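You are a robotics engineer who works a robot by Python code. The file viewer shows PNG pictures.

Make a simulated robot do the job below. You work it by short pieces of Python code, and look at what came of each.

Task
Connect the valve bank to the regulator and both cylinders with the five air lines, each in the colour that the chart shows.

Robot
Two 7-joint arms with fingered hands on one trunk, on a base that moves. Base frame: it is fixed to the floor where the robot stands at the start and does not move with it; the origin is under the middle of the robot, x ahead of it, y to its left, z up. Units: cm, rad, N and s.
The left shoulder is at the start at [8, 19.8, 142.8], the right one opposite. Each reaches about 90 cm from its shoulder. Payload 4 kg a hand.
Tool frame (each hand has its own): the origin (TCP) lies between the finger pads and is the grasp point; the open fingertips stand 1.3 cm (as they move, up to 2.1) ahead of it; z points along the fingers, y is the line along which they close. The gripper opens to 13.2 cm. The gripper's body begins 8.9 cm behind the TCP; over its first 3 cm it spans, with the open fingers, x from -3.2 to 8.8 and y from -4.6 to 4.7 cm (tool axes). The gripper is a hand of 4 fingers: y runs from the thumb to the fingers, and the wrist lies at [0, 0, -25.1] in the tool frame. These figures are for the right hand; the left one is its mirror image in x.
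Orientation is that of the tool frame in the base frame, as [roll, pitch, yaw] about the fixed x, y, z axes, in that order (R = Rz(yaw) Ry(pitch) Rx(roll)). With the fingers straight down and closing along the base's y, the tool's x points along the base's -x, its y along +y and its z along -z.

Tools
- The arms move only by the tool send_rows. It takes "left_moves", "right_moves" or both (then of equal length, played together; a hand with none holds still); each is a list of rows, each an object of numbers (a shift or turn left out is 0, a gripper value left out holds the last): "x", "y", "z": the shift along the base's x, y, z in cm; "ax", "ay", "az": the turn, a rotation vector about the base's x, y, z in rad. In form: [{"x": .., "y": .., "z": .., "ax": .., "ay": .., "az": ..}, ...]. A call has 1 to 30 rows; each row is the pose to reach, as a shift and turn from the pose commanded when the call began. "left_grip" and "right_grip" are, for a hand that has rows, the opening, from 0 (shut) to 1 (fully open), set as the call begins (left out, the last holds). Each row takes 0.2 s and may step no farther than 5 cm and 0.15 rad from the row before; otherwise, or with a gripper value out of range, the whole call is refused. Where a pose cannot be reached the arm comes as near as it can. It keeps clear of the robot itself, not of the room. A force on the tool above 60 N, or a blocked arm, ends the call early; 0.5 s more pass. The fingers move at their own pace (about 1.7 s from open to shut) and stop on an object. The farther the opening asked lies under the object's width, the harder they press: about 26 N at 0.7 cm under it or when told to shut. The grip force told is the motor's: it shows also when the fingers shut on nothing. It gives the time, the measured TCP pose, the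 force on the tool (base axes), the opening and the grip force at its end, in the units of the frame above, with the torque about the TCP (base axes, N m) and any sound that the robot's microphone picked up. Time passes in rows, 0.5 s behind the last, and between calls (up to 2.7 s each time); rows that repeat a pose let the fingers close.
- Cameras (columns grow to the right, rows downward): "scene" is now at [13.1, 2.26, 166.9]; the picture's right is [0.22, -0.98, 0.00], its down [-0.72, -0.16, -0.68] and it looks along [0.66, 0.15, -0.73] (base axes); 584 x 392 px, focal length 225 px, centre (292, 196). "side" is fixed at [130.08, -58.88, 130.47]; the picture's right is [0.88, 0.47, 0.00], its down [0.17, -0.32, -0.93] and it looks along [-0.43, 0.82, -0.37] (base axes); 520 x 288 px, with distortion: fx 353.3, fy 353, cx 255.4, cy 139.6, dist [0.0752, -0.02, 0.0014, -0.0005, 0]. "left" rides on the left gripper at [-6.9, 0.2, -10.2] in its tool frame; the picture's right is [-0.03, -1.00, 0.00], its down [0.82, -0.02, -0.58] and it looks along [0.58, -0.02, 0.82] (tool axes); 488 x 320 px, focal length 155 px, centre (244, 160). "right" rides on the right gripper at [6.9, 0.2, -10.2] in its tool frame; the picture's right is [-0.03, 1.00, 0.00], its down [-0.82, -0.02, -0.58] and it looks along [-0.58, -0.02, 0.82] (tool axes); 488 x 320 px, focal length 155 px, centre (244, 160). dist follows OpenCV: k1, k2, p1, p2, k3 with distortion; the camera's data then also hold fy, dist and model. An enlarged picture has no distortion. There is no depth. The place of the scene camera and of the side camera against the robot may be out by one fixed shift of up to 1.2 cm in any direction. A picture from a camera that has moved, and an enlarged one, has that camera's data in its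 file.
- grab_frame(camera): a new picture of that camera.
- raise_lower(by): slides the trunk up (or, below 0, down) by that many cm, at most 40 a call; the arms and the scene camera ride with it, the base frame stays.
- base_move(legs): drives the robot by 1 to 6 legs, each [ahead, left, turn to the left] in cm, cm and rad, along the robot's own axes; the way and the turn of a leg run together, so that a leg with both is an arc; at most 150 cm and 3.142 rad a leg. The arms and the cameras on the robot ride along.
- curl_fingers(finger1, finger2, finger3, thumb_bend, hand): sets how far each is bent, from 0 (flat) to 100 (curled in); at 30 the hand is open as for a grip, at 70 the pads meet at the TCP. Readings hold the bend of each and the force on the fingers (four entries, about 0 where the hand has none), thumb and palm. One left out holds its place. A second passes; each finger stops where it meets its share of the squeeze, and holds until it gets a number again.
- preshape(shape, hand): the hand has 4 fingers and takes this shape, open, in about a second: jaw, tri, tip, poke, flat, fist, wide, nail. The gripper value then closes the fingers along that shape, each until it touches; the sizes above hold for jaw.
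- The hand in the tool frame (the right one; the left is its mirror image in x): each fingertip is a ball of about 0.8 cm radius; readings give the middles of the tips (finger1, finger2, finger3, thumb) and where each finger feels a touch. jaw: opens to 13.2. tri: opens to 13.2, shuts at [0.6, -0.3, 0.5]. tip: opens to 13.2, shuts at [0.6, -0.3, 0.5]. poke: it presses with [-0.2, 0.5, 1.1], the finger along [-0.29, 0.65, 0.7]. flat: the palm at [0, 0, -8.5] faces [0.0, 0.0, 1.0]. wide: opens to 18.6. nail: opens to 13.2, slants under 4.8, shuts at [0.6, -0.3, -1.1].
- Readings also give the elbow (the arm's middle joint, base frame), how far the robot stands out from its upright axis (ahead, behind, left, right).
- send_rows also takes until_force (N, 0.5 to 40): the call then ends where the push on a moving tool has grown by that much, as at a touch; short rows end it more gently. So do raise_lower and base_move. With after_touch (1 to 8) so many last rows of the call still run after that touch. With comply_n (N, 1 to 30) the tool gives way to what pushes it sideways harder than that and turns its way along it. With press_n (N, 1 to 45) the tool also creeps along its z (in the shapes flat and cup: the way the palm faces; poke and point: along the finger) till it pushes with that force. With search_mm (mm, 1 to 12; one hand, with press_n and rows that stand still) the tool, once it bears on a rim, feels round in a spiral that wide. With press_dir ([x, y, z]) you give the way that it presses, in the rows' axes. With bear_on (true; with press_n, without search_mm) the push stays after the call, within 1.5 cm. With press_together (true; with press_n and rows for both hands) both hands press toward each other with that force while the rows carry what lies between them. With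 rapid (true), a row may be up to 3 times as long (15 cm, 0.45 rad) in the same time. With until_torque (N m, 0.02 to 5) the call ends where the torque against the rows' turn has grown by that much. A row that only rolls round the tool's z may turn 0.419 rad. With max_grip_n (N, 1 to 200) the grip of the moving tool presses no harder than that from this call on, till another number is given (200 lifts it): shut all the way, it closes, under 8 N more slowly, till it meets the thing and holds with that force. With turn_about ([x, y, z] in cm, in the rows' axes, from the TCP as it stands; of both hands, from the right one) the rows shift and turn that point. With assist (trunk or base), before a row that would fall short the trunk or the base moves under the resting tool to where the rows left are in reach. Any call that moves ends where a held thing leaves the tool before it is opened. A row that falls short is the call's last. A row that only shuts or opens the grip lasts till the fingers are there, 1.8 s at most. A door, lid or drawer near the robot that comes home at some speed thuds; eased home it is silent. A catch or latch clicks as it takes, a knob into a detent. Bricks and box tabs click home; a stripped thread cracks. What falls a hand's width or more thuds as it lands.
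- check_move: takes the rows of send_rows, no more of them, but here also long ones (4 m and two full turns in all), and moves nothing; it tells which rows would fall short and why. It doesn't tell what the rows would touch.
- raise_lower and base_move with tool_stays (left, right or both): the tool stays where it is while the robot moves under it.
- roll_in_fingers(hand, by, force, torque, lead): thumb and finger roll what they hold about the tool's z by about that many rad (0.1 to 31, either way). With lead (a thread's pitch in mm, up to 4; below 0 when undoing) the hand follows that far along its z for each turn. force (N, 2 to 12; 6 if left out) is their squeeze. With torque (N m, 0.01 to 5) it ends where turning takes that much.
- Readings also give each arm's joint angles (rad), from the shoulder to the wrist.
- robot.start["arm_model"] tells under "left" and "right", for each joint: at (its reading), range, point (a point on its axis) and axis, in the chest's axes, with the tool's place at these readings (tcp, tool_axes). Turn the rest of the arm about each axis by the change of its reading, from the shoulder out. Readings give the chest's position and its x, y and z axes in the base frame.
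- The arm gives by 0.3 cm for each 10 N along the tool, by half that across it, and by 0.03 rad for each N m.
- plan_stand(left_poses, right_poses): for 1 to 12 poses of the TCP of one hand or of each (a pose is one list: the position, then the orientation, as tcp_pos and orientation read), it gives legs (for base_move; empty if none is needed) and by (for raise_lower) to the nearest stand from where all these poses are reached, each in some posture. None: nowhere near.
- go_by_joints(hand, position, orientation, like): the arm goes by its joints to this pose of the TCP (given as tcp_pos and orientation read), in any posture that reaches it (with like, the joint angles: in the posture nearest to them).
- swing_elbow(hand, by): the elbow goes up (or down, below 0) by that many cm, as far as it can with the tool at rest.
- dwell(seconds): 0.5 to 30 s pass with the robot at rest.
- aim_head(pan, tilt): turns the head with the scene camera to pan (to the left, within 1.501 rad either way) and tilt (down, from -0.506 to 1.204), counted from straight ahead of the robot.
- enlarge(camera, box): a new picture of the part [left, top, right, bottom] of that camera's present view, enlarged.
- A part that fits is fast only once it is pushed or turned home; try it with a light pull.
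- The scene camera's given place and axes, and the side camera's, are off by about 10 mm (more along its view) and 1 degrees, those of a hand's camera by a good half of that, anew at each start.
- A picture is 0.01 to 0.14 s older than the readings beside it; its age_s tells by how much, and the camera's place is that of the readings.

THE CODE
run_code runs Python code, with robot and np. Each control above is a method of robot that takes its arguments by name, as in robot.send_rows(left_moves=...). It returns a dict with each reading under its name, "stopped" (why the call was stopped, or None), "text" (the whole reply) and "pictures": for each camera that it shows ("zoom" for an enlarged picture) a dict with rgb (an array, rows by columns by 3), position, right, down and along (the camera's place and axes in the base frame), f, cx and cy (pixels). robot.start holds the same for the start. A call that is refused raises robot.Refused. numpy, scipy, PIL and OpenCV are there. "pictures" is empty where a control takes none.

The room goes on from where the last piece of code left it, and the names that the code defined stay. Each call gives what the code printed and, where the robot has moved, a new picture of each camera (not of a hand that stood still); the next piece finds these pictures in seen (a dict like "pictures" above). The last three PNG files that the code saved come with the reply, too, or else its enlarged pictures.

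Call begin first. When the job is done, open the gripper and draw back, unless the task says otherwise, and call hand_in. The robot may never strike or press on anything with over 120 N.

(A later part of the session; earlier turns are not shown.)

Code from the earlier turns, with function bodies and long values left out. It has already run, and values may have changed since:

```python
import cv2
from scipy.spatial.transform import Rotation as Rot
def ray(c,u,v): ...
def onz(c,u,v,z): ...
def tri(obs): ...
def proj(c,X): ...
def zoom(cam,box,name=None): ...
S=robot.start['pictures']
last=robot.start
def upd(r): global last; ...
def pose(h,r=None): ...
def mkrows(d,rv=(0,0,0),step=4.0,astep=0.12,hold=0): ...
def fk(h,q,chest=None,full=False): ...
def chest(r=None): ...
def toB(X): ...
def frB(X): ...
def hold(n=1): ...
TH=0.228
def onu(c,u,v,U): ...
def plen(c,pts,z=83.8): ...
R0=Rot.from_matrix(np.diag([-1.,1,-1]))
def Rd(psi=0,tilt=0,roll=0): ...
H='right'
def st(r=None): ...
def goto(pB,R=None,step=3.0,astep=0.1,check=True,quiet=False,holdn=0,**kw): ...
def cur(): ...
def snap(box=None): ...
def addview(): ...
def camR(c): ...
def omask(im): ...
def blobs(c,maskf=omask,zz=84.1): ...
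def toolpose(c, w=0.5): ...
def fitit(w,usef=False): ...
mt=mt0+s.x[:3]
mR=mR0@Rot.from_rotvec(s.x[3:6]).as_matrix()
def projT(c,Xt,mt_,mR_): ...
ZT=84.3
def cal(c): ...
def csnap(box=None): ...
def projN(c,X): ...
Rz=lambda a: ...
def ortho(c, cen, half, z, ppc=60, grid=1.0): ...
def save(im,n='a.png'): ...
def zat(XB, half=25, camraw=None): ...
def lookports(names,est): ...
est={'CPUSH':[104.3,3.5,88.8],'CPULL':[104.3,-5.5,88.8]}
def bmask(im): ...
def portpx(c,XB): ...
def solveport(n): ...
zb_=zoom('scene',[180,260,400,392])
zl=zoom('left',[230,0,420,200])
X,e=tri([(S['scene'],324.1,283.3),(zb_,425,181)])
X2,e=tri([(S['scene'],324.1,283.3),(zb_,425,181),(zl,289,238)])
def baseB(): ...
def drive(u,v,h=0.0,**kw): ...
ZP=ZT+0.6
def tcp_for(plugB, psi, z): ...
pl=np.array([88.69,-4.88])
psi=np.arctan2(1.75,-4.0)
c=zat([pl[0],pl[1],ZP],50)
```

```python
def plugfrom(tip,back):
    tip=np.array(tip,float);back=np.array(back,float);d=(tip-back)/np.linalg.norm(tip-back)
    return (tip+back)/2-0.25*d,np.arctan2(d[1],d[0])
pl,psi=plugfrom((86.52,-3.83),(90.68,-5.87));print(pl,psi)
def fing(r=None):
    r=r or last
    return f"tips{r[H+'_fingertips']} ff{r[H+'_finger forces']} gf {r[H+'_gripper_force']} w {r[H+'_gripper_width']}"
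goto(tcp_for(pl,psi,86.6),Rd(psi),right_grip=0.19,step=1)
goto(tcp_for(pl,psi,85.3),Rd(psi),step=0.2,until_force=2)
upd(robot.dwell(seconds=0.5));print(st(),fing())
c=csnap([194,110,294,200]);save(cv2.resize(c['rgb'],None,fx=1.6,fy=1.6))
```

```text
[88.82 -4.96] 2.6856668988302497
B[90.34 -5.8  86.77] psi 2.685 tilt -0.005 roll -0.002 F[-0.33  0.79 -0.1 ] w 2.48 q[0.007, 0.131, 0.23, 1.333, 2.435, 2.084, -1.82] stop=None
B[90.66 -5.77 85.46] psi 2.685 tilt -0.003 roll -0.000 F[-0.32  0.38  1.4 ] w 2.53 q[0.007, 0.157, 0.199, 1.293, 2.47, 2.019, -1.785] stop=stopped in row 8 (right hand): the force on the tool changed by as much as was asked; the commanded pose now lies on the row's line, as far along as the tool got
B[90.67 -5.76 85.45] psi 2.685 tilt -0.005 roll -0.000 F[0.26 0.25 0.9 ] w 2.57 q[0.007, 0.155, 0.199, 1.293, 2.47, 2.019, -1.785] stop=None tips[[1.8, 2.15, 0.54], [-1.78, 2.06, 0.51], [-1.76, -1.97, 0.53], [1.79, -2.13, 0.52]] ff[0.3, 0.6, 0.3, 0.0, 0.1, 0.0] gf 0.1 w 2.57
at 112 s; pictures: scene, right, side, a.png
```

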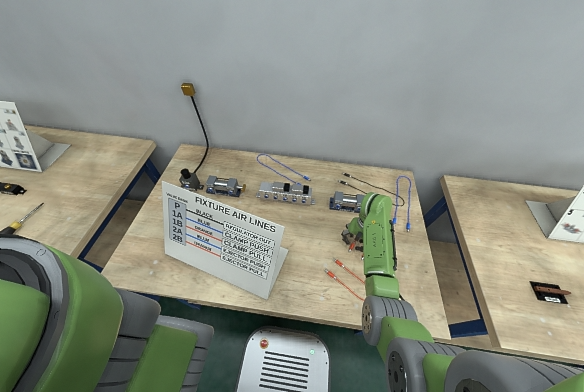

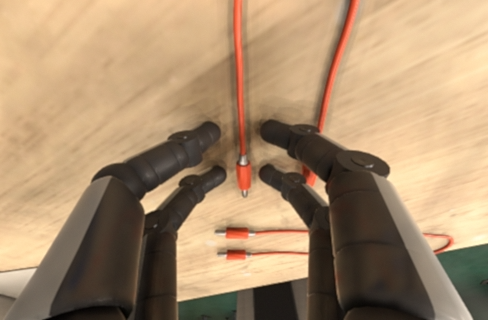

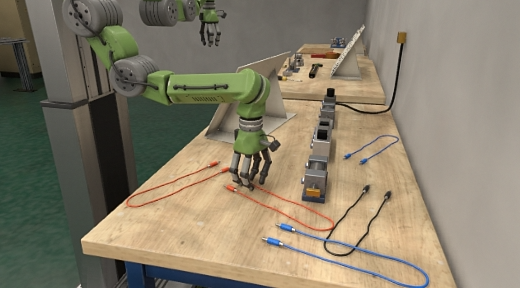

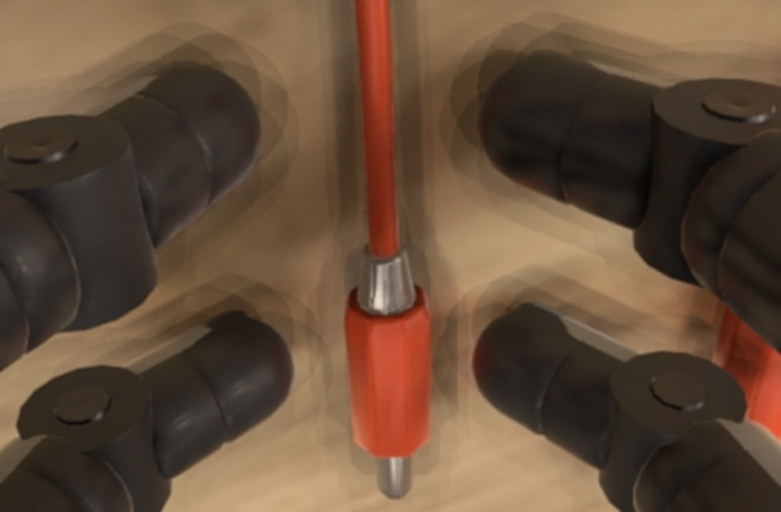

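```python
r=upd(robot.send_rows(right_moves=[{'z':0.04}]*6,right_grip=0.0,max_grip_n=10))
print(st(),fing())
upd(robot.dwell(seconds=0.5));print(st(),fing())
c0=csnap([194,110,294,200])
print(r['text'])
save(cv2.resize(c0['rgb'],None,fx=1.6,fy=1.6))
```

```text
B[90.59 -5.82 85.47] psi 2.684 tilt -0.003 roll 0.002 F[0.19 0.37 1.4 ] w 0.01 q[0.005, 0.155, 0.202, 1.295, 2.464, 2.025, -1.787] stop=None tips[[1.78, 0.55, 0.67], [-1.8, 1.14, 0.5], [-1.79, -1.22, 0.53], [1.81, -0.4, 0.61]] ff[0.0, 2.9, 2.6, 0.0, 0.0, 0.0] gf 9.9 w 0.01
B[90.59 -5.8  85.49] psi 2.684 tilt -0.001 roll 0.002 F[-0.37  0.6   2.6 ] w 0.01 q[0.007, 0.157, 0.202, 1.293, 2.464, 2.026, -1.789] stop=None tips[[1.82, 0.54, 0.65], [-1.81, 0.96, 0.41], [-1.74, -0.85, 0.41], [1.83, -0.21, 0.51]] ff[0.0, 8.5, 8.0, 0.1, 0.0, 0.0] gf 10.1 w 0.01
time_s: 113.6
left_tcp_pos: [28.78, 86.92, 110.87]
left_orientation: [-3.14, -0.003, -2.076]
left_wrist_force: [-0.2, 0.1, -0.1]
left_mean force: [0.03, -0.07, -0.19]
left_torque: [0.05, 0.02, 0.04]
left_gripper_width: 3.98
left_gripper_force: 0.1
left_shape: jaw
left_bend: [58.0, 58.0, 58.0, 58.0]
left_finger forces: [0.0, 0.0, 0.0, 0.0, 0.0, 0.1]
left_fingertips: [[-1.78, 2.69, 0.48], [1.79, 2.74, 0.52], [1.78, -2.71, 0.54], [-1.79, -2.8, 0.52]]
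left_joint angles: [1.564, -0.12, 1.511, 0.606, 1.114, -2.66, 1.951]
left_elbow: [35.38, 58.32, 126.51]
right_tcp_pos: [89.56, 14.81, 85.47]
right_orientation: [3.14, -0.003, -0.23]
right_wrist_force: [0.1, 0.4, 1.4]
right_mean force: [-0.09, -0.16, 0.94]
right_torque: [0.01, -0.03, 0.0]
right_gripper_width: 0.01
right_gripper_force: 9.9
right_shape: jaw
right_bend: [70.0, 68.0, 68.0, 70.0]
right_finger forces: [0.0, 2.9, 2.6, 0.0, 0.0, 0.0]
right_fingertips: [[1.78, 0.55, 0.67], [-1.8, 1.14, 0.5], [-1.79, -1.22, 0.53], [1.81, -0.4, 0.61]]
right_touch: [-, [-1.81, 0.51, 0.64], [-1.91, -0.62, 0.67], -]
right_joint angles: [0.005, 0.155, 0.202, 1.295, 2.464, 2.025, -1.787]
right_elbow: [59.35, 7.49, 111.64]
right joints allow a turn about the tool's z of: [4.712, -1.222]
trunk travel left (down, up): [-83.8, 0.2]
robot x, y, heading: [35.43, 22.38, 0.231]
stands out: [59.5, 27.5, 72.1, 27.5]
chest position: [35.68, 22.72, 142.77]
chest axes: [[0.9728, 0.2316, -0.0008], [-0.2316, 0.9728, -0.0013], [0.0005, 0.0014, 1.0]]
head pan, tilt: [0.15, 0.948]
stops so far: 2
at 114 s; pictures: scene, right, side, a.png
```

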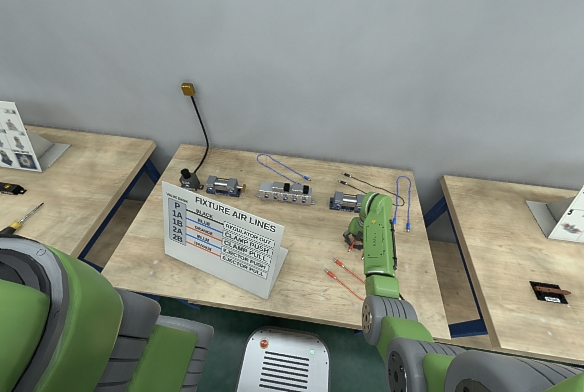

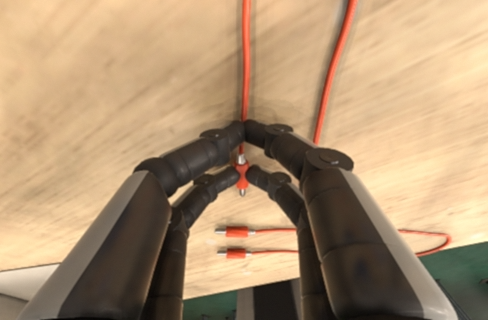

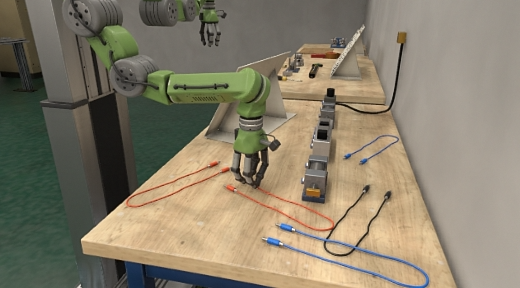

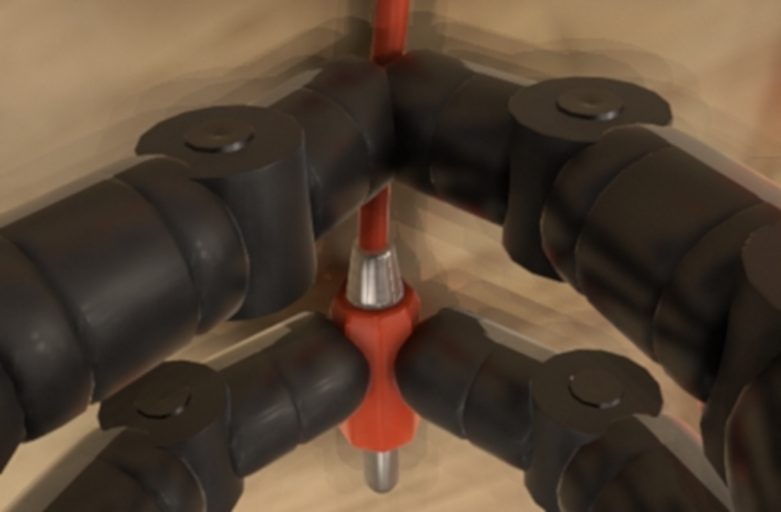

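```python
r=upd(robot.send_rows(right_moves=mkrows([0,0,1.5],step=0.3)));print(st(),fing(),r['right_touch'])
r=upd(robot.send_rows(right_moves=mkrows([0,0,2.5],step=0.8,hold=2)));print(st(),fing(),r['right_touch'])
c1=csnap([194,110,294,200])
u,v=projN(seen['side'],pose(H)[0]);print(u,v)
zs_=zoom('side',[u-45,v-25,u+45,v+25])
save(np.hstack([cv2.resize(c1['rgb'],(732,480)),cv2.resize(zs_['rgb'],(866,480))]))
```

```text
B[90.59 -5.78 87.14] psi 2.684 tilt -0.003 roll 0.002 F[ 0.03 -0.31  0.4 ] w 0.01 q[0.005, 0.136, 0.237, 1.326, 2.426, 2.094, -1.826] stop=None tips[[1.82, 0.54, 0.65], [-1.85, 0.7, 0.43], [-1.81, -0.9, 0.53], [1.83, -0.21, 0.51]] ff[0.0, 7.3, 7.2, 0.0, 0.1, 0.0] gf 9.4 w 0.01 [None, [-1.93, 0.38, 1.08], [-1.85, -0.56, 1.25], None]
B[90.45 -5.87 89.47] psi 2.684 tilt -0.001 roll 0.002 F[ 0.92 -0.01 -0.9 ] w 0.01 q[0.007, 0.11, 0.297, 1.365, 2.36, 2.208, -1.895] stop=None tips[[1.82, 0.54, 0.65], [-1.85, 0.7, 0.43], [-1.81, -0.9, 0.53], [1.83, -0.21, 0.51]] ff[0.0, 7.4, 7.1, 0.0, 0.0, 0.1] gf 9.8 w 0.01 [None, [-1.92, 0.37, 1.18], [-1.9, -0.68, 1.21], None]
249.63414274281448 167.17060902606298
at 117 s; pictures: scene, right, side, a.png
```

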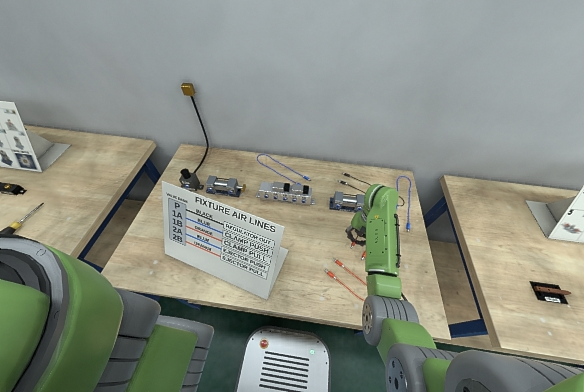

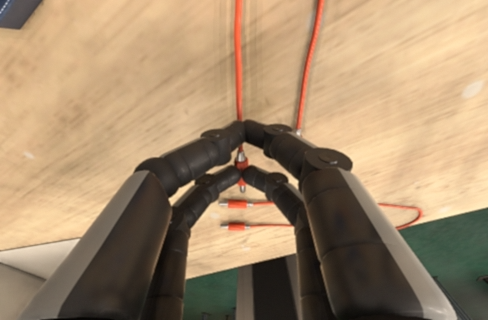

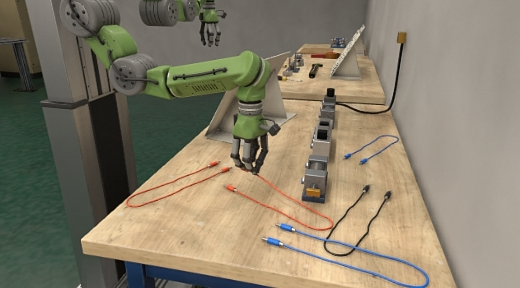

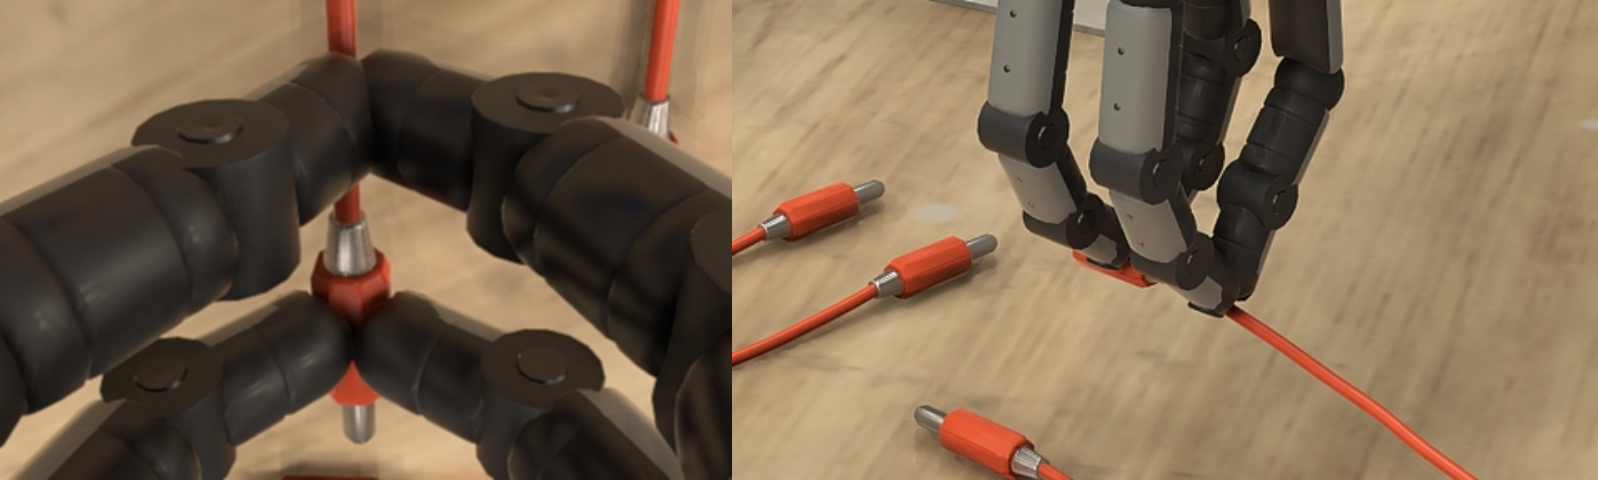

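```python
p=cur()
goto([p[0],p[1],87],None,step=1)
goto([p[0],p[1],85.6],None,step=0.2,until_force=1.5)
r=upd(robot.send_rows(right_moves=hold(4),right_grip=0.2));print(st(),fing())
goto([p[0],p[1],90],None,step=1)
upd(robot.preshape(shape='nail',hand=H))
upd(robot.send_rows(right_moves=hold(1),right_grip=0.18));upd(robot.dwell(seconds=0.5));print(st(),fing())
c=zat([pl[0],pl[1],ZP],50)
save(ortho(c,pl,3.5,ZP,80))
```

```text
B[90.51 -5.7  87.03] psi 2.682 tilt -0.001 roll 0.003 F[ 0.26  0.66 -0.1 ] w 0.01 q[0.005, 0.136, 0.239, 1.319, 2.428, 2.093, -1.824] stop=None
B[90.49 -5.72 85.94] psi 2.682 tilt -0.002 roll 0.003 F[-0.79 -0.74  1.2 ] w 0.01 q[0.005, 0.145, 0.218, 1.302, 2.454, 2.046, -1.799] stop=stopped in row 8 (right hand): the force on the tool changed by as much as was asked; the commanded pose now lies on the row's line, as far along as the tool got
B[90.46 -5.71 85.93] psi 2.682 tilt -0.002 roll 0.003 F[-0.02 -0.1   0.  ] w 2.65 q[0.005, 0.143, 0.22, 1.304, 2.456, 2.044, -1.799] stop=None tips[[1.77, 2.1, 0.55], [-1.77, 2.23, 0.55], [-1.73, -2.05, 0.47], [1.75, -2.06, 0.5]] ff[0.0, 0.0, 0.0, 0.0, 0.0, 0.1] gf 0.0 w 2.65
B[90.44 -5.95 89.94] psi 2.683 tilt -0.004 roll 0.003 F[-0.44 -1.03 -0.9 ] w 2.65 q[0.012, 0.105, 0.312, 1.363, 2.351, 2.222, -1.909] stop=None
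B[90.44 -5.96 89.93] psi 2.683 tilt -0.003 roll 0.003 F[-0.59  0.55  0.  ] w 2.34 q[0.012, 0.105, 0.312, 1.361, 2.351, 2.222, -1.909] stop=None tips[[1.75, 1.88, -1.07], [-1.81, 1.99, -1.11], [-1.82, -1.92, -1.1], [1.8, -2.0, -1.17]] ff[0.1, 0.0, 0.1, 0.1, 0.0, 0.0] gf 0.1 w 2.34
at 130 s; pictures: scene, right, side, a.png
```

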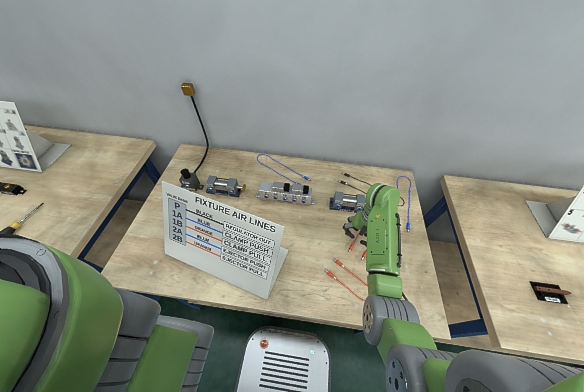

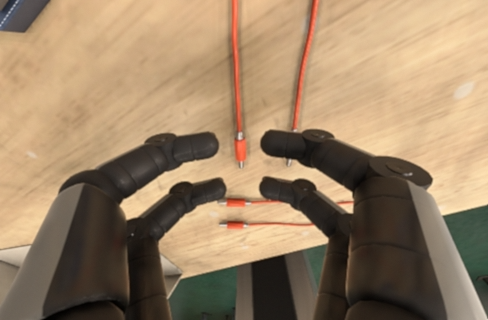

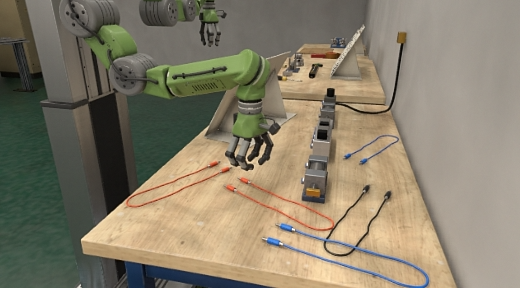

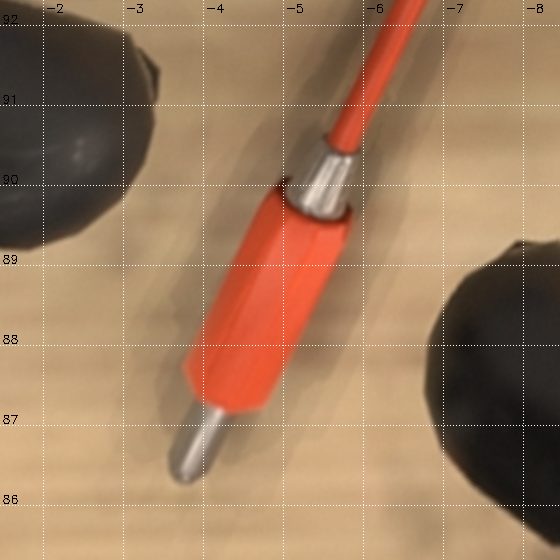

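```python
pl,psi=plugfrom((86.25,-3.7),(90.42,-5.73));print(pl,psi)
goto(tcp_for(pl,psi,85.3),Rd(psi),step=1.5)
goto(tcp_for(pl,psi,83.4),Rd(psi),step=0.2,until_force=2)
print(fing())
r=upd(robot.send_rows(right_moves=hold(8),right_grip=0.0,max_grip_n=5,press_n=3));print(st(),fing(),r.get('right_touch'))
c0=csnap([194,110,294,210])
r=upd(robot.send_rows(right_moves=mkrows([0,0,4],step=0.8,hold=2)));print(st(),fing(),r.get('right_touch'))
c1=csnap([194,110,294,210])
u,v=projN(seen['side'],pose(H)[0]);print(u,v)
zs_=zoom('side',[u-45,v-30,u+45,v+20])
save(np.hstack([c0['rgb'],c1['rgb'],cv2.resize(zs_['rgb'],(577,320))]))
```

```text
[88.56 -4.82] 2.6885521684619773
B[90.16 -5.56 85.33] psi 2.692 tilt 0.004 roll 0.006 F[-0.2   0.46  0.2 ] w 2.34 q[0.002, 0.136, 0.218, 1.295, 2.463, 2.028, -1.792] stop=None
B[90.21 -5.88 83.7 ] psi 2.692 tilt -0.001 roll -0.005 F[0.53 0.08 0.9 ] w 2.4 q[0.01, 0.155, 0.183, 1.26, 2.515, 1.944, -1.759] stop=stopped in row 10 (right hand): the force on the tool changed by as much as was asked; the commanded pose now lies on the row's line, as far along as the tool got
tips[[1.75, 1.88, -1.07], [-1.79, 1.94, -1.07], [-1.81, -2.06, -1.15], [1.8, -2.0, -1.17]] ff[0.2, 0.7, 0.1, 0.1, 0.0, 0.1] gf 0.0 w 2.4
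B[90.21 -5.84 83.7 ] psi 2.692 tilt -0.004 roll -0.009 F[-0.19 -0.37  3.1 ] w 0.27 q[0.01, 0.152, 0.185, 1.264, 2.517, 1.943, -1.758] stop=None tips[[1.77, 0.5, -1.04], [-1.81, 1.06, -1.13], [-1.73, -1.2, -1.08], [1.77, -0.96, -0.97]] ff[1.3, 4.3, 4.6, 0.0, 1.4, 0.0] gf 5.0 w 0.27 [[1.77, 0.54, -0.31], [-1.86, 0.59, -1.1], [-1.79, -0.62, -1.11], [1.74, -0.7, -0.25]]
B[90.18 -5.8  87.79] psi 2.692 tilt -0.003 roll -0.009 F[ 0.6  -0.96  0.2 ] w 0.21 q[0.01, 0.108, 0.276, 1.337, 2.416, 2.126, -1.859] stop=None tips[[1.77, 0.5, -1.04], [-1.81, 1.06, -1.13], [-1.73, -1.2, -1.08], [1.77, -0.96, -0.97]] ff[0.0, 4.3, 4.6, 0.0, 0.0, 0.0] gf 5.1 w 0.21 [None, [-1.9, 0.65, -1.1], [-1.85, -0.64, -1.1], None]
248.781984968247 172.6505408968869
at 138 s; pictures: scene, right, side, a.png
```

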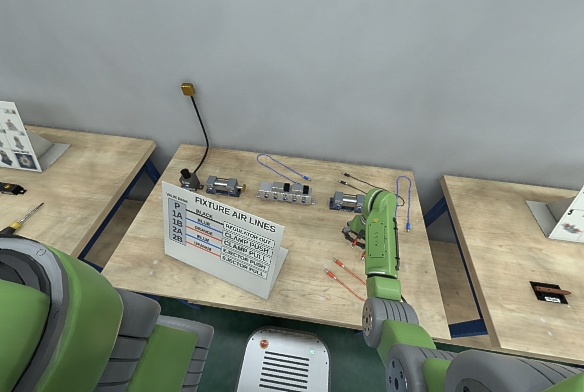

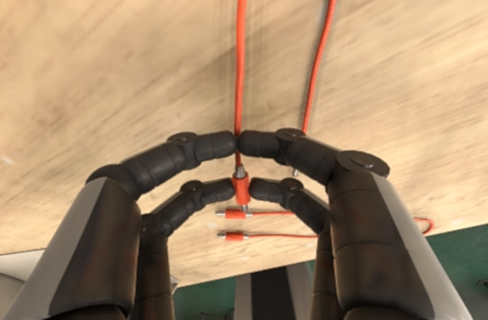

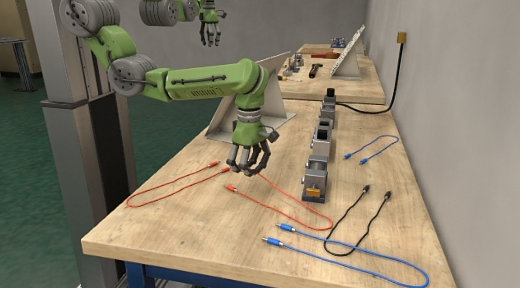

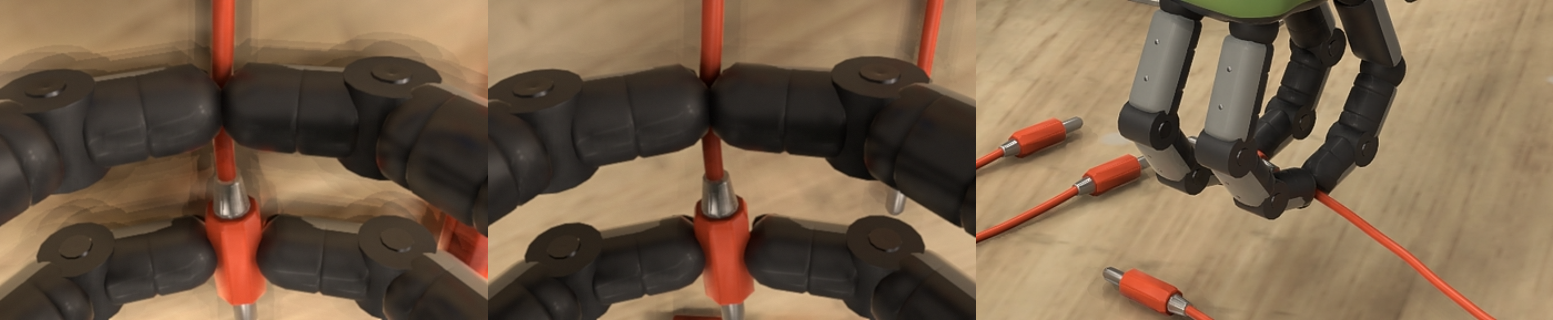

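```python
cref=csnap([204,150,284,220])
r=upd(robot.send_rows(right_moves=hold(4),right_grip=0.0,max_grip_n=10));print(fing(),r.get('right_touch'))
goto([92,-6,92],Rd(2.69))
goto([92,-6,92],Rd(1.3))
goto([95,-7,88],Rd(0))
upd(robot.dwell(seconds=0.5));print(fing(),last.get('right_touch'))
c1=csnap([204,150,284,220])
def orthoT(c,zt=-1.1,x0=-5.5,x1=1.5,hw=2.0,ppc=100):
    # rectified in the tool frame; picture up = plug tip (-x)
    i,j=np.mgrid[0:int((x1-x0)*ppc),0:int(2*hw*ppc)]
    X=np.stack([x0+(i+0.5)/ppc,hw-(j+0.5)/ppc,np.full(i.shape,zt)],-1)
    d=(X-mt)@mR
    x=c['cx']+c['f']*d[...,0]/d[...,2];y=c['cy']+c['f']*d[...,1]/d[...,2]
    im=cv2.remap(c['rgb'],(x-0.5).astype(np.float32),(y-0.5).astype(np.float32),cv2.INTER_CUBIC)
    for g in np.arange(np.ceil(x0*2)/2,x1,0.5):
        yy=int(round((g-x0)*ppc));im[yy:yy+1,::4]=255;cv2.putText(im,f'{g:g}',(2,yy-2),0,0.4,(0,255,255),1)
    for g in np.arange(-hw+0.5,hw,0.5):
        xx=int(round((hw-g)*ppc));im[::4,xx:xx+1]=255;cv2.putText(im,f'{g:g}',(xx+2,12),0,0.4,(0,255,255),1)
    return im
u,v=projN(seen['side'],pose(H)[0]);print(u,v)
zs_=zoom('side',[u-20,v-30,u+66,v+20])
save(np.hstack([orthoT(cref),orthoT(c1)]));save(cv2.resize(zs_['rgb'],None,fx=1.6,fy=1.6),'b.png')
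```

```text
tips[[1.77, 0.5, -1.04], [-1.81, 1.06, -1.13], [-1.73, -1.2, -1.08], [1.77, -0.96, -0.97]] ff[0.0, 8.1, 8.4, 0.0, 0.1, 0.0] gf 10.2 w 0.16 [None, [-1.86, 0.54, -1.08], [-1.78, -0.57, -1.1], None]
B[92.08 -6.21 91.97] psi 2.682 tilt -0.002 roll -0.006 F[ 0.02  0.1  -0.1 ] w 0.16 q[0.017, 0.141, 0.354, 1.321, 2.316, 2.285, -1.955] stop=None
B[91.92 -5.68 91.84] psi 1.304 tilt -0.001 roll 0.011 F[-0.41 -0.42  0.6 ] w 0.16 q[0.007, 0.199, 0.244, 1.386, 2.286, 2.325, -0.593] stop=None
B[94.98 -7.16 88.12] psi -0.000 tilt -0.003 roll -0.001 F[0.02 0.1  0.2 ] w 0.13 q[0.035, 0.37, 0.058, 1.255, 2.436, 2.079, 0.838] stop=None
tips[[1.77, 0.5, -1.04], [-1.81, 1.06, -1.13], [-1.73, -1.2, -1.08], [1.77, -0.96, -0.97]] ff[0.0, 8.2, 8.3, 0.1, 0.0, 0.0] gf 9.8 w 0.13 [None, [-1.88, 0.49, -1.09], [-1.8, -0.54, -1.07], None]
265.0626737689088 175.9356284166929
at 147 s; pictures: scene, right, side, a.png, b.png
```

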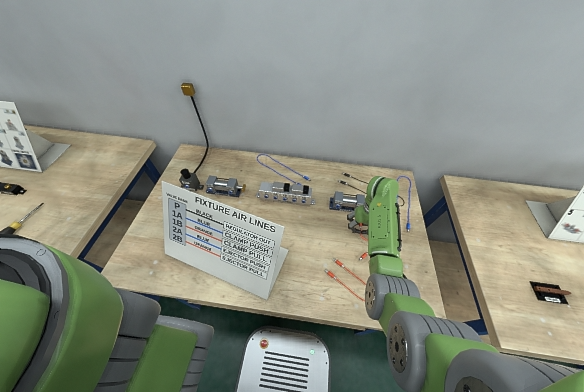

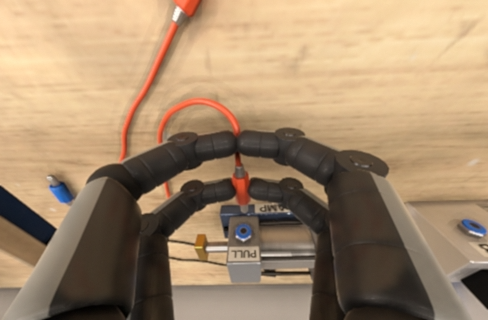

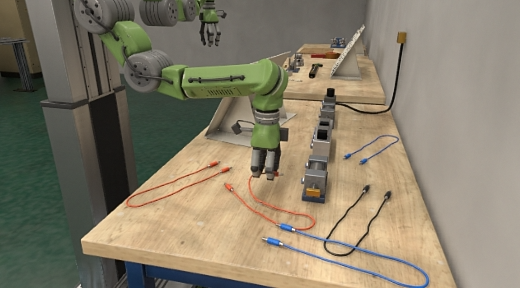

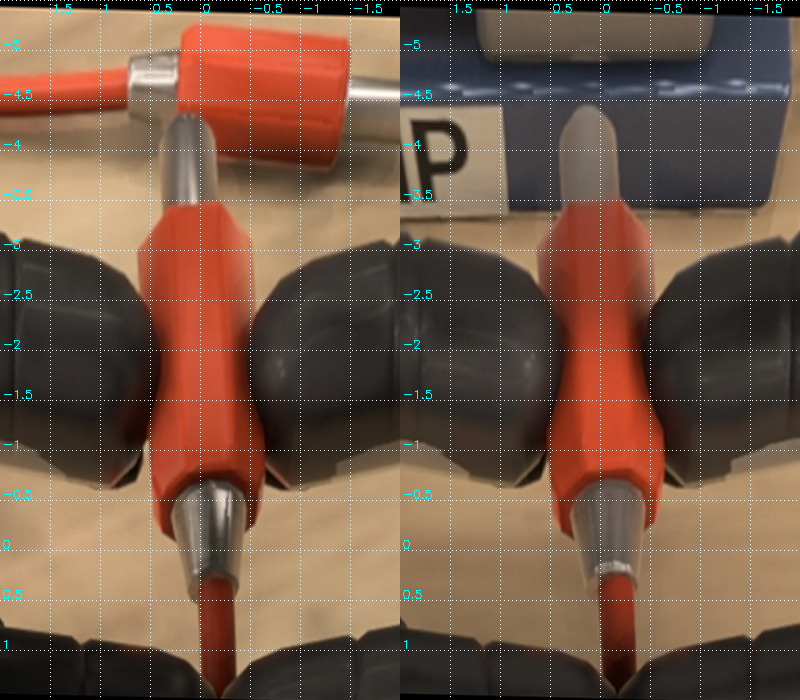

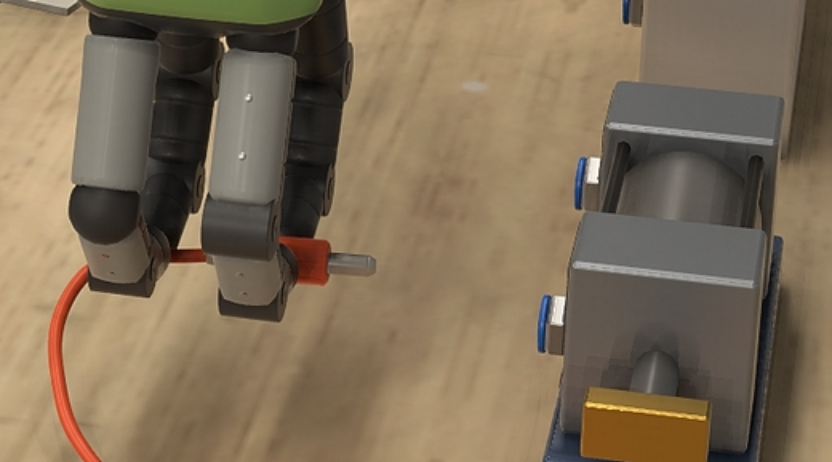

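```python
PSI0=0.008
G={'tip':np.array([-4.3,0.13,-1.12]),'yaw':0.053,'pitch':0.0,'roll':0.0}
def Rins(): return Rot.from_euler('z',TH+PSI0)*Rot.from_euler('x',G['roll'])*Rot.from_euler('z',-G['yaw'])*Rot.from_euler('y',G['pitch'])*R0
def tcp_ins(n,gap,off=(0,0,0)):
    tipB=np.array(est[n])-gap*np.array([np.cos(PSI0),np.sin(PSI0),0])+np.array(off)
    return tipB-toB(Rins().apply(G['tip']))
def tipnow(c=None):
    if c is None: p,R=pose(H);return toB(p+R.apply(G['tip']))
    return toB(c['Tp']+c['TR']@G['tip'])
def checkview(n,side=True):
    upd(robot.dwell(seconds=0.5))
    c=csnap([204,175,284,240]);im=c['rgb'].copy()
    pp=portpx(c,est[n]);u,v=projN(c,frB(est[n]));cv2.drawMarker(im,(int(u),int(v)),(0,255,0),0,14,1)
    u,v=projN(c,c['Tp']+c['TR']@G['tip']);cv2.drawMarker(im,(int(u),int(v)),(255,0,255),0,14,1)
    t=tipnow(c);print('tip',t,'port',np.array(est[n]),'tip-port',t-est[n])
    if pp is not None:
        seenp=onu(c,*pp,est[n][0]);print('port seen here',seenp,'tip-seen',t-seenp)
    ims=[cv2.resize(im[::-1,::-1],None,fx=1.5,fy=1.5)]
    if side:
        sd=robot.start['pictures']['side'];u,v=projN(sd,frB(est[n]));zz=zoom('side',[u-50,v-27,u+30,v+21])['rgb']
        ims.append(cv2.resize(zz,(int(zz.shape[1]*ims[0].shape[0]/zz.shape[0]),ims[0].shape[0])))
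    save(np.hstack(ims));return c
goto(tcp_ins('CPULL',1.5),Rins(),step=1.5)
goto(tcp_ins('CPULL',0.5),Rins(),step=0.5)
c=checkview('CPULL')
```

```text
B[98.54 -6.98 86.85] psi -0.043 tilt 0.003 roll -0.004 F[-0.45  0.72  0.2 ] w 0.09 q[0.03, 0.525, -0.014, 1.066, 2.522, 1.913, 0.974] stop=None
B[99.41 -7.33 86.71] psi -0.043 tilt 0.003 roll -0.004 F[-0.09 -0.39  0.5 ] w 0.09 q[0.033, 0.569, -0.031, 1.012, 2.539, 1.876, 0.988] stop=None
tip [103.67  -7.32  87.89] port [104.17  -7.13  87.95] tip-port [-0.51 -0.19 -0.06]
at 153 s; pictures: scene, right, side, a.png
```

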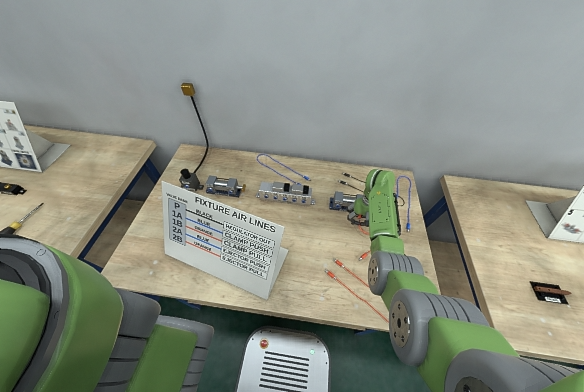

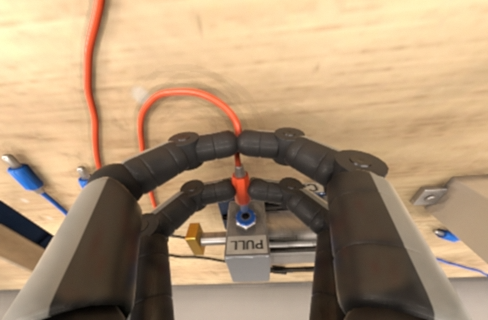

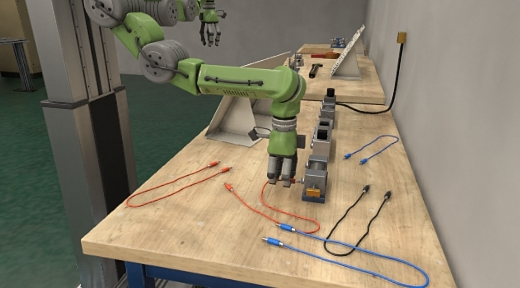

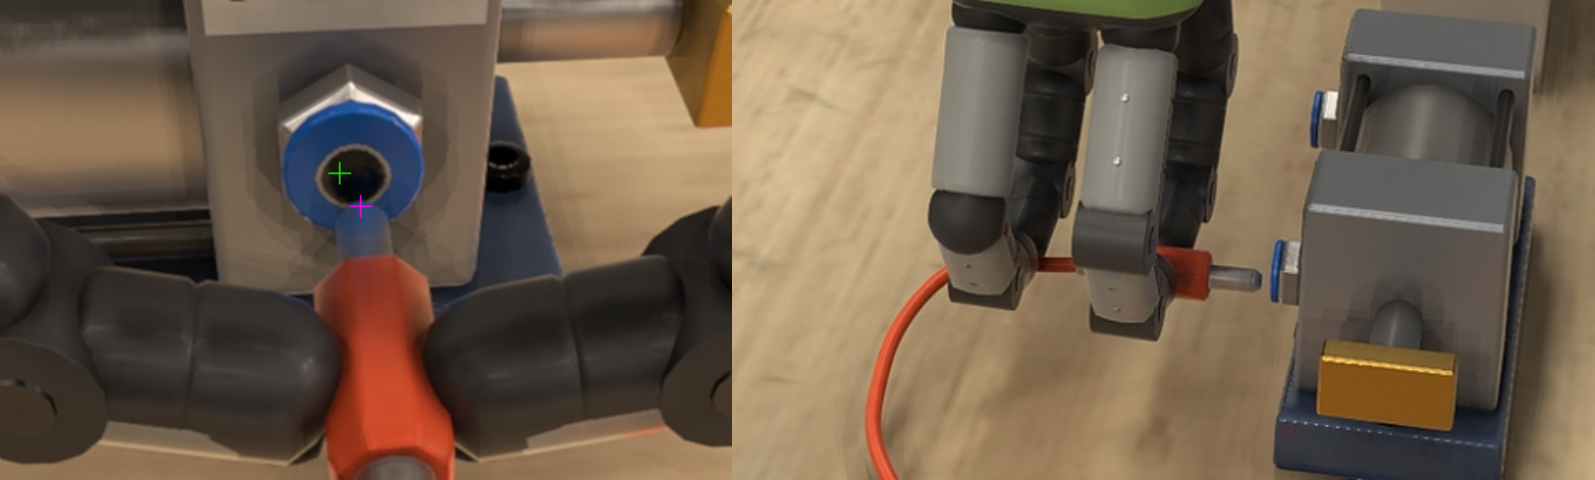

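```python
def nudge(dB,step=0.5,holdn=0,**kw):
    r=upd(robot.send_rows(**{H+'_moves':mkrows(frB(dB),step=step,hold=holdn)},**kw));print(st());return r
G['tip']=np.array([-4.45,0.13,-0.98])
nudge([0,0.08,0.2])
c=checkview('CPULL')
```

```text
B[99.37 -7.09 86.91] psi -0.043 tilt 0.005 roll -0.004 F[0.58 0.28 0.  ] w 0.09 q[0.031, 0.565, -0.028, 1.021, 2.536, 1.883, 0.986] stop=None
tip [103.82  -7.15  87.93] port [104.17  -7.13  87.95] tip-port [-0.36 -0.02 -0.02]
at 158 s; pictures: scene, side, a.png
```

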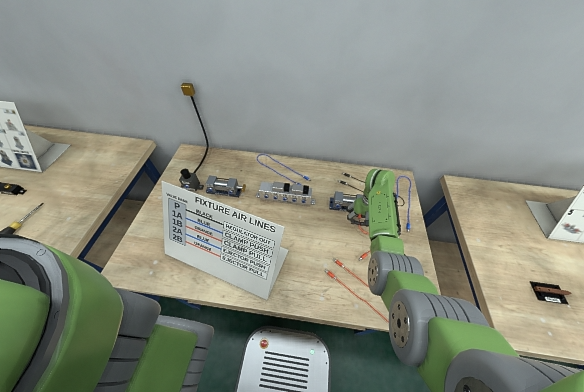

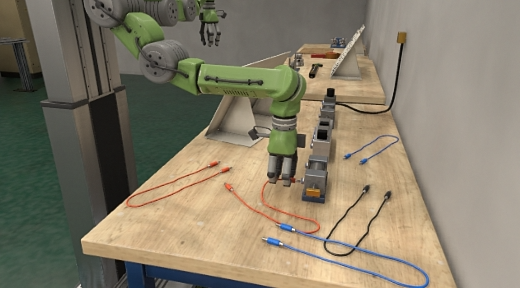

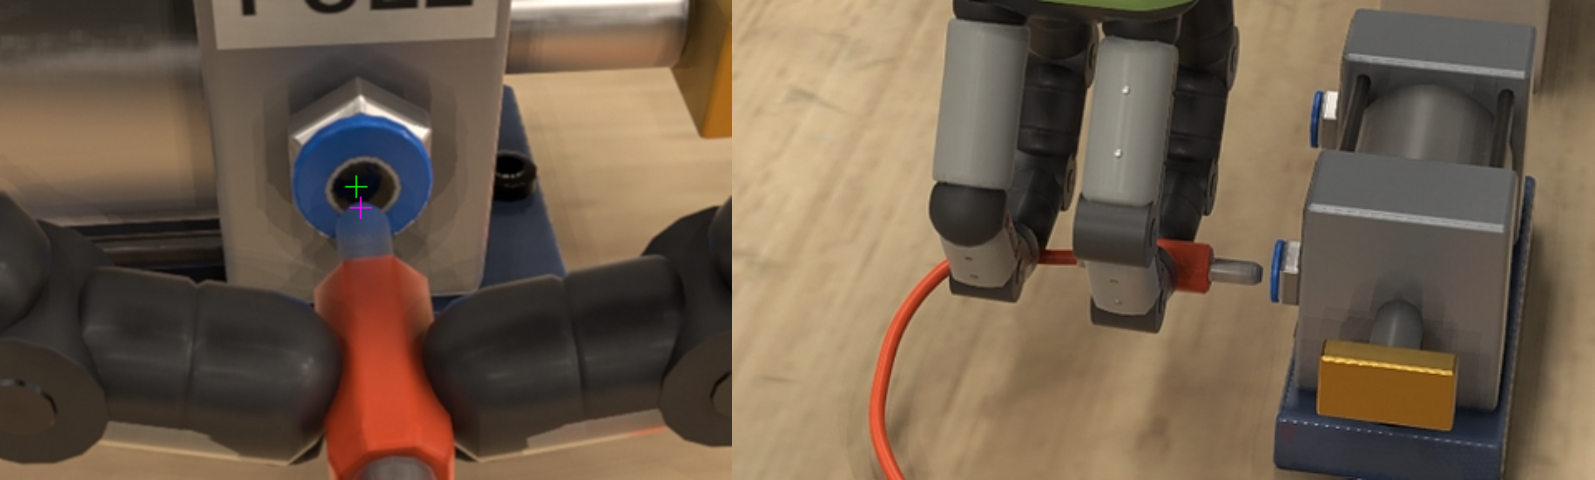

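```python
def snd(r):
    return [l for l in r['text'].split('\n') if any(k in l.lower() for k in ['sound','click','heard','thud','search','touch','left the'])]
r=nudge([1.6,0.0,0],step=0.1,until_force=4);print(fing(),snd(r))
c=checkview('CPULL');print(toB(last['right_mean force']))
```

```text
B[99.82 -7.12 87.08] psi -0.043 tilt 0.005 roll -0.004 F[-0.19  0.97  0.2 ] w 0.1 q[0.03, 0.581, -0.031, 1.002, 2.541, 1.874, 0.993] stop=stopped in row 7 (right hand): the force on the tool changed by as much as was asked; the commanded pose now lies on the row's line, as far along as the tool got
tips[[1.78, 0.56, -0.99], [-1.81, 1.06, -1.13], [-1.73, -1.2, -1.08], [1.75, -0.83, -1.06]] ff[0.0, 8.2, 8.7, 0.0, 0.1, 0.1] gf 9.9 w 0.1 ['right_touch: [-, [-1.88, 0.59, -1.01], [-1.82, -0.58, -1.06], -]']
tip [104.23  -7.15  88.07] port [104.17  -7.13  87.95] tip-port [ 0.06 -0.01  0.12]
[-0.18 -0.09 -0.24]
at 163 s; pictures: scene, right, side, a.png
```

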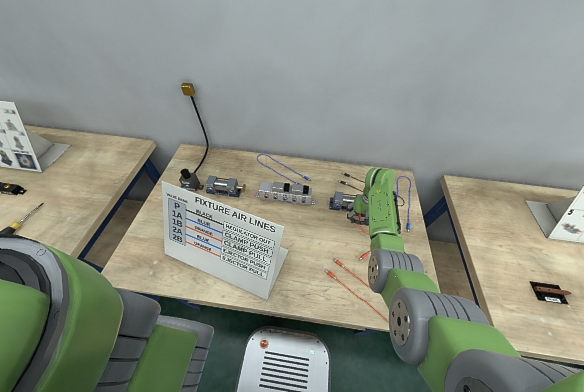

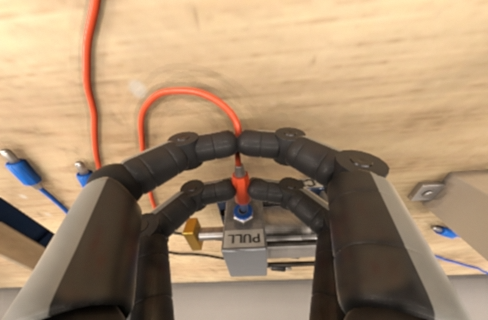

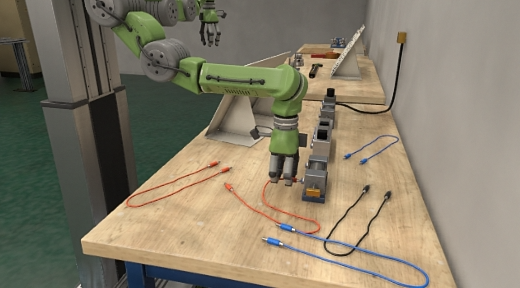

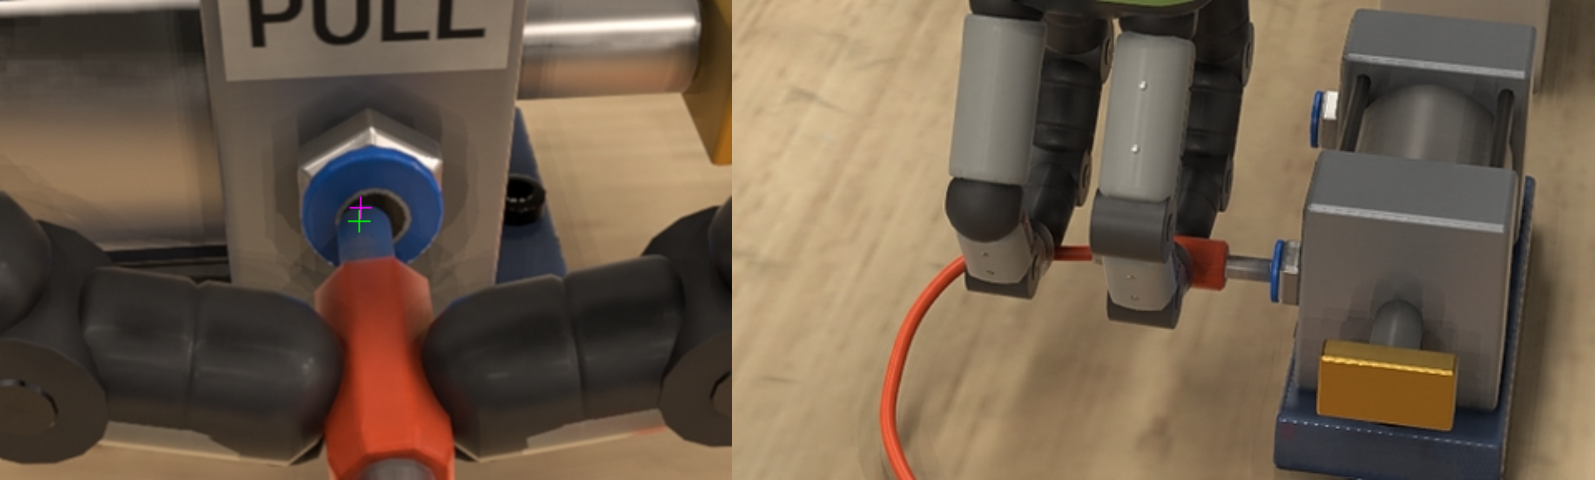

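```python
nudge([0,-0.08,-0.06])
Udir=frB([np.cos(PSI0),np.sin(PSI0),0])
r=upd(robot.send_rows(right_moves=hold(10),press_n=8,press_dir=[float(x) for x in Udir],search_mm=2))
print(r['text'][r['text'].find('right_tcp_pos'):]);print(st())
c=checkview('CPULL');print(toB(last['right_mean force']))
```

```text
B[99.78 -7.14 87.04] psi -0.043 tilt 0.005 roll -0.004 F[-0.29 -0.34  0.1 ] w 0.1 q[0.03, 0.583, -0.031, 0.998, 2.541, 1.873, 0.993] stop=None
right_tcp_pos: [99.72, 15.72, 87.17]
right_orientation: [-3.139, 0.044, -2.947]
right_wrist_force: [-5.1, 0.5, 1.4]
right_mean force: [-5.57, -1.03, 1.09]
right_torque: [0.02, -0.11, 0.1]
right_gripper_width: 0.04
right_gripper_force: 9.9
right_shape: nail
right_bend: [76.0, 73.0, 73.0, 61.0]
right_finger forces: [0.0, 10.9, 9.0, 0.0, 0.0, 0.1]
right_fingertips: [[1.78, 0.44, -1.0], [-1.81, 1.06, -1.13], [-1.81, -1.06, -1.09], [1.75, -0.83, -1.06]]
right_touch: [-, [-1.96, 0.65, -0.64], [-1.56, -0.63, -0.79], -]
right_joint angles: [0.035, 0.583, -0.024, 0.988, 2.569, 1.817, 1.007]
right_elbow: [68.57, 9.54, 116.51]
right joints allow a turn about the tool's z of: [1.92, -4.014]
the right tool went since the first touch: [0.59, -0.07, 0.17]
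trunk travel left (down, up): [-83.8, 0.2]
robot x, y, heading: [35.43, 22.38, 0.231]
stands out: [65.5, 27.5, 72.2, 28.0]
chest position: [35.51, 22.78, 142.95]
chest axes: [[0.9728, 0.2316, -0.0003], [-0.2316, 0.9728, -0.0017], [-0.0001, 0.0017, 1.0]]
head pan, tilt: [0.15, 0.948]
stops so far: 2
B[100.69  -7.23  87.17] psi -0.033 tilt 0.044 roll -0.003 F[-4.85  1.64  1.4 ] w 0.04 q[0.035, 0.583, -0.024, 0.988, 2.569, 1.817, 1.007] stop=None
tip [105.13  -7.21  88.32] port [104.17  -7.13  87.95] tip-port [ 0.96 -0.08  0.37]
[-6.6   2.47  1.93]
at 185 s; pictures: scene, right, side, a.png
```

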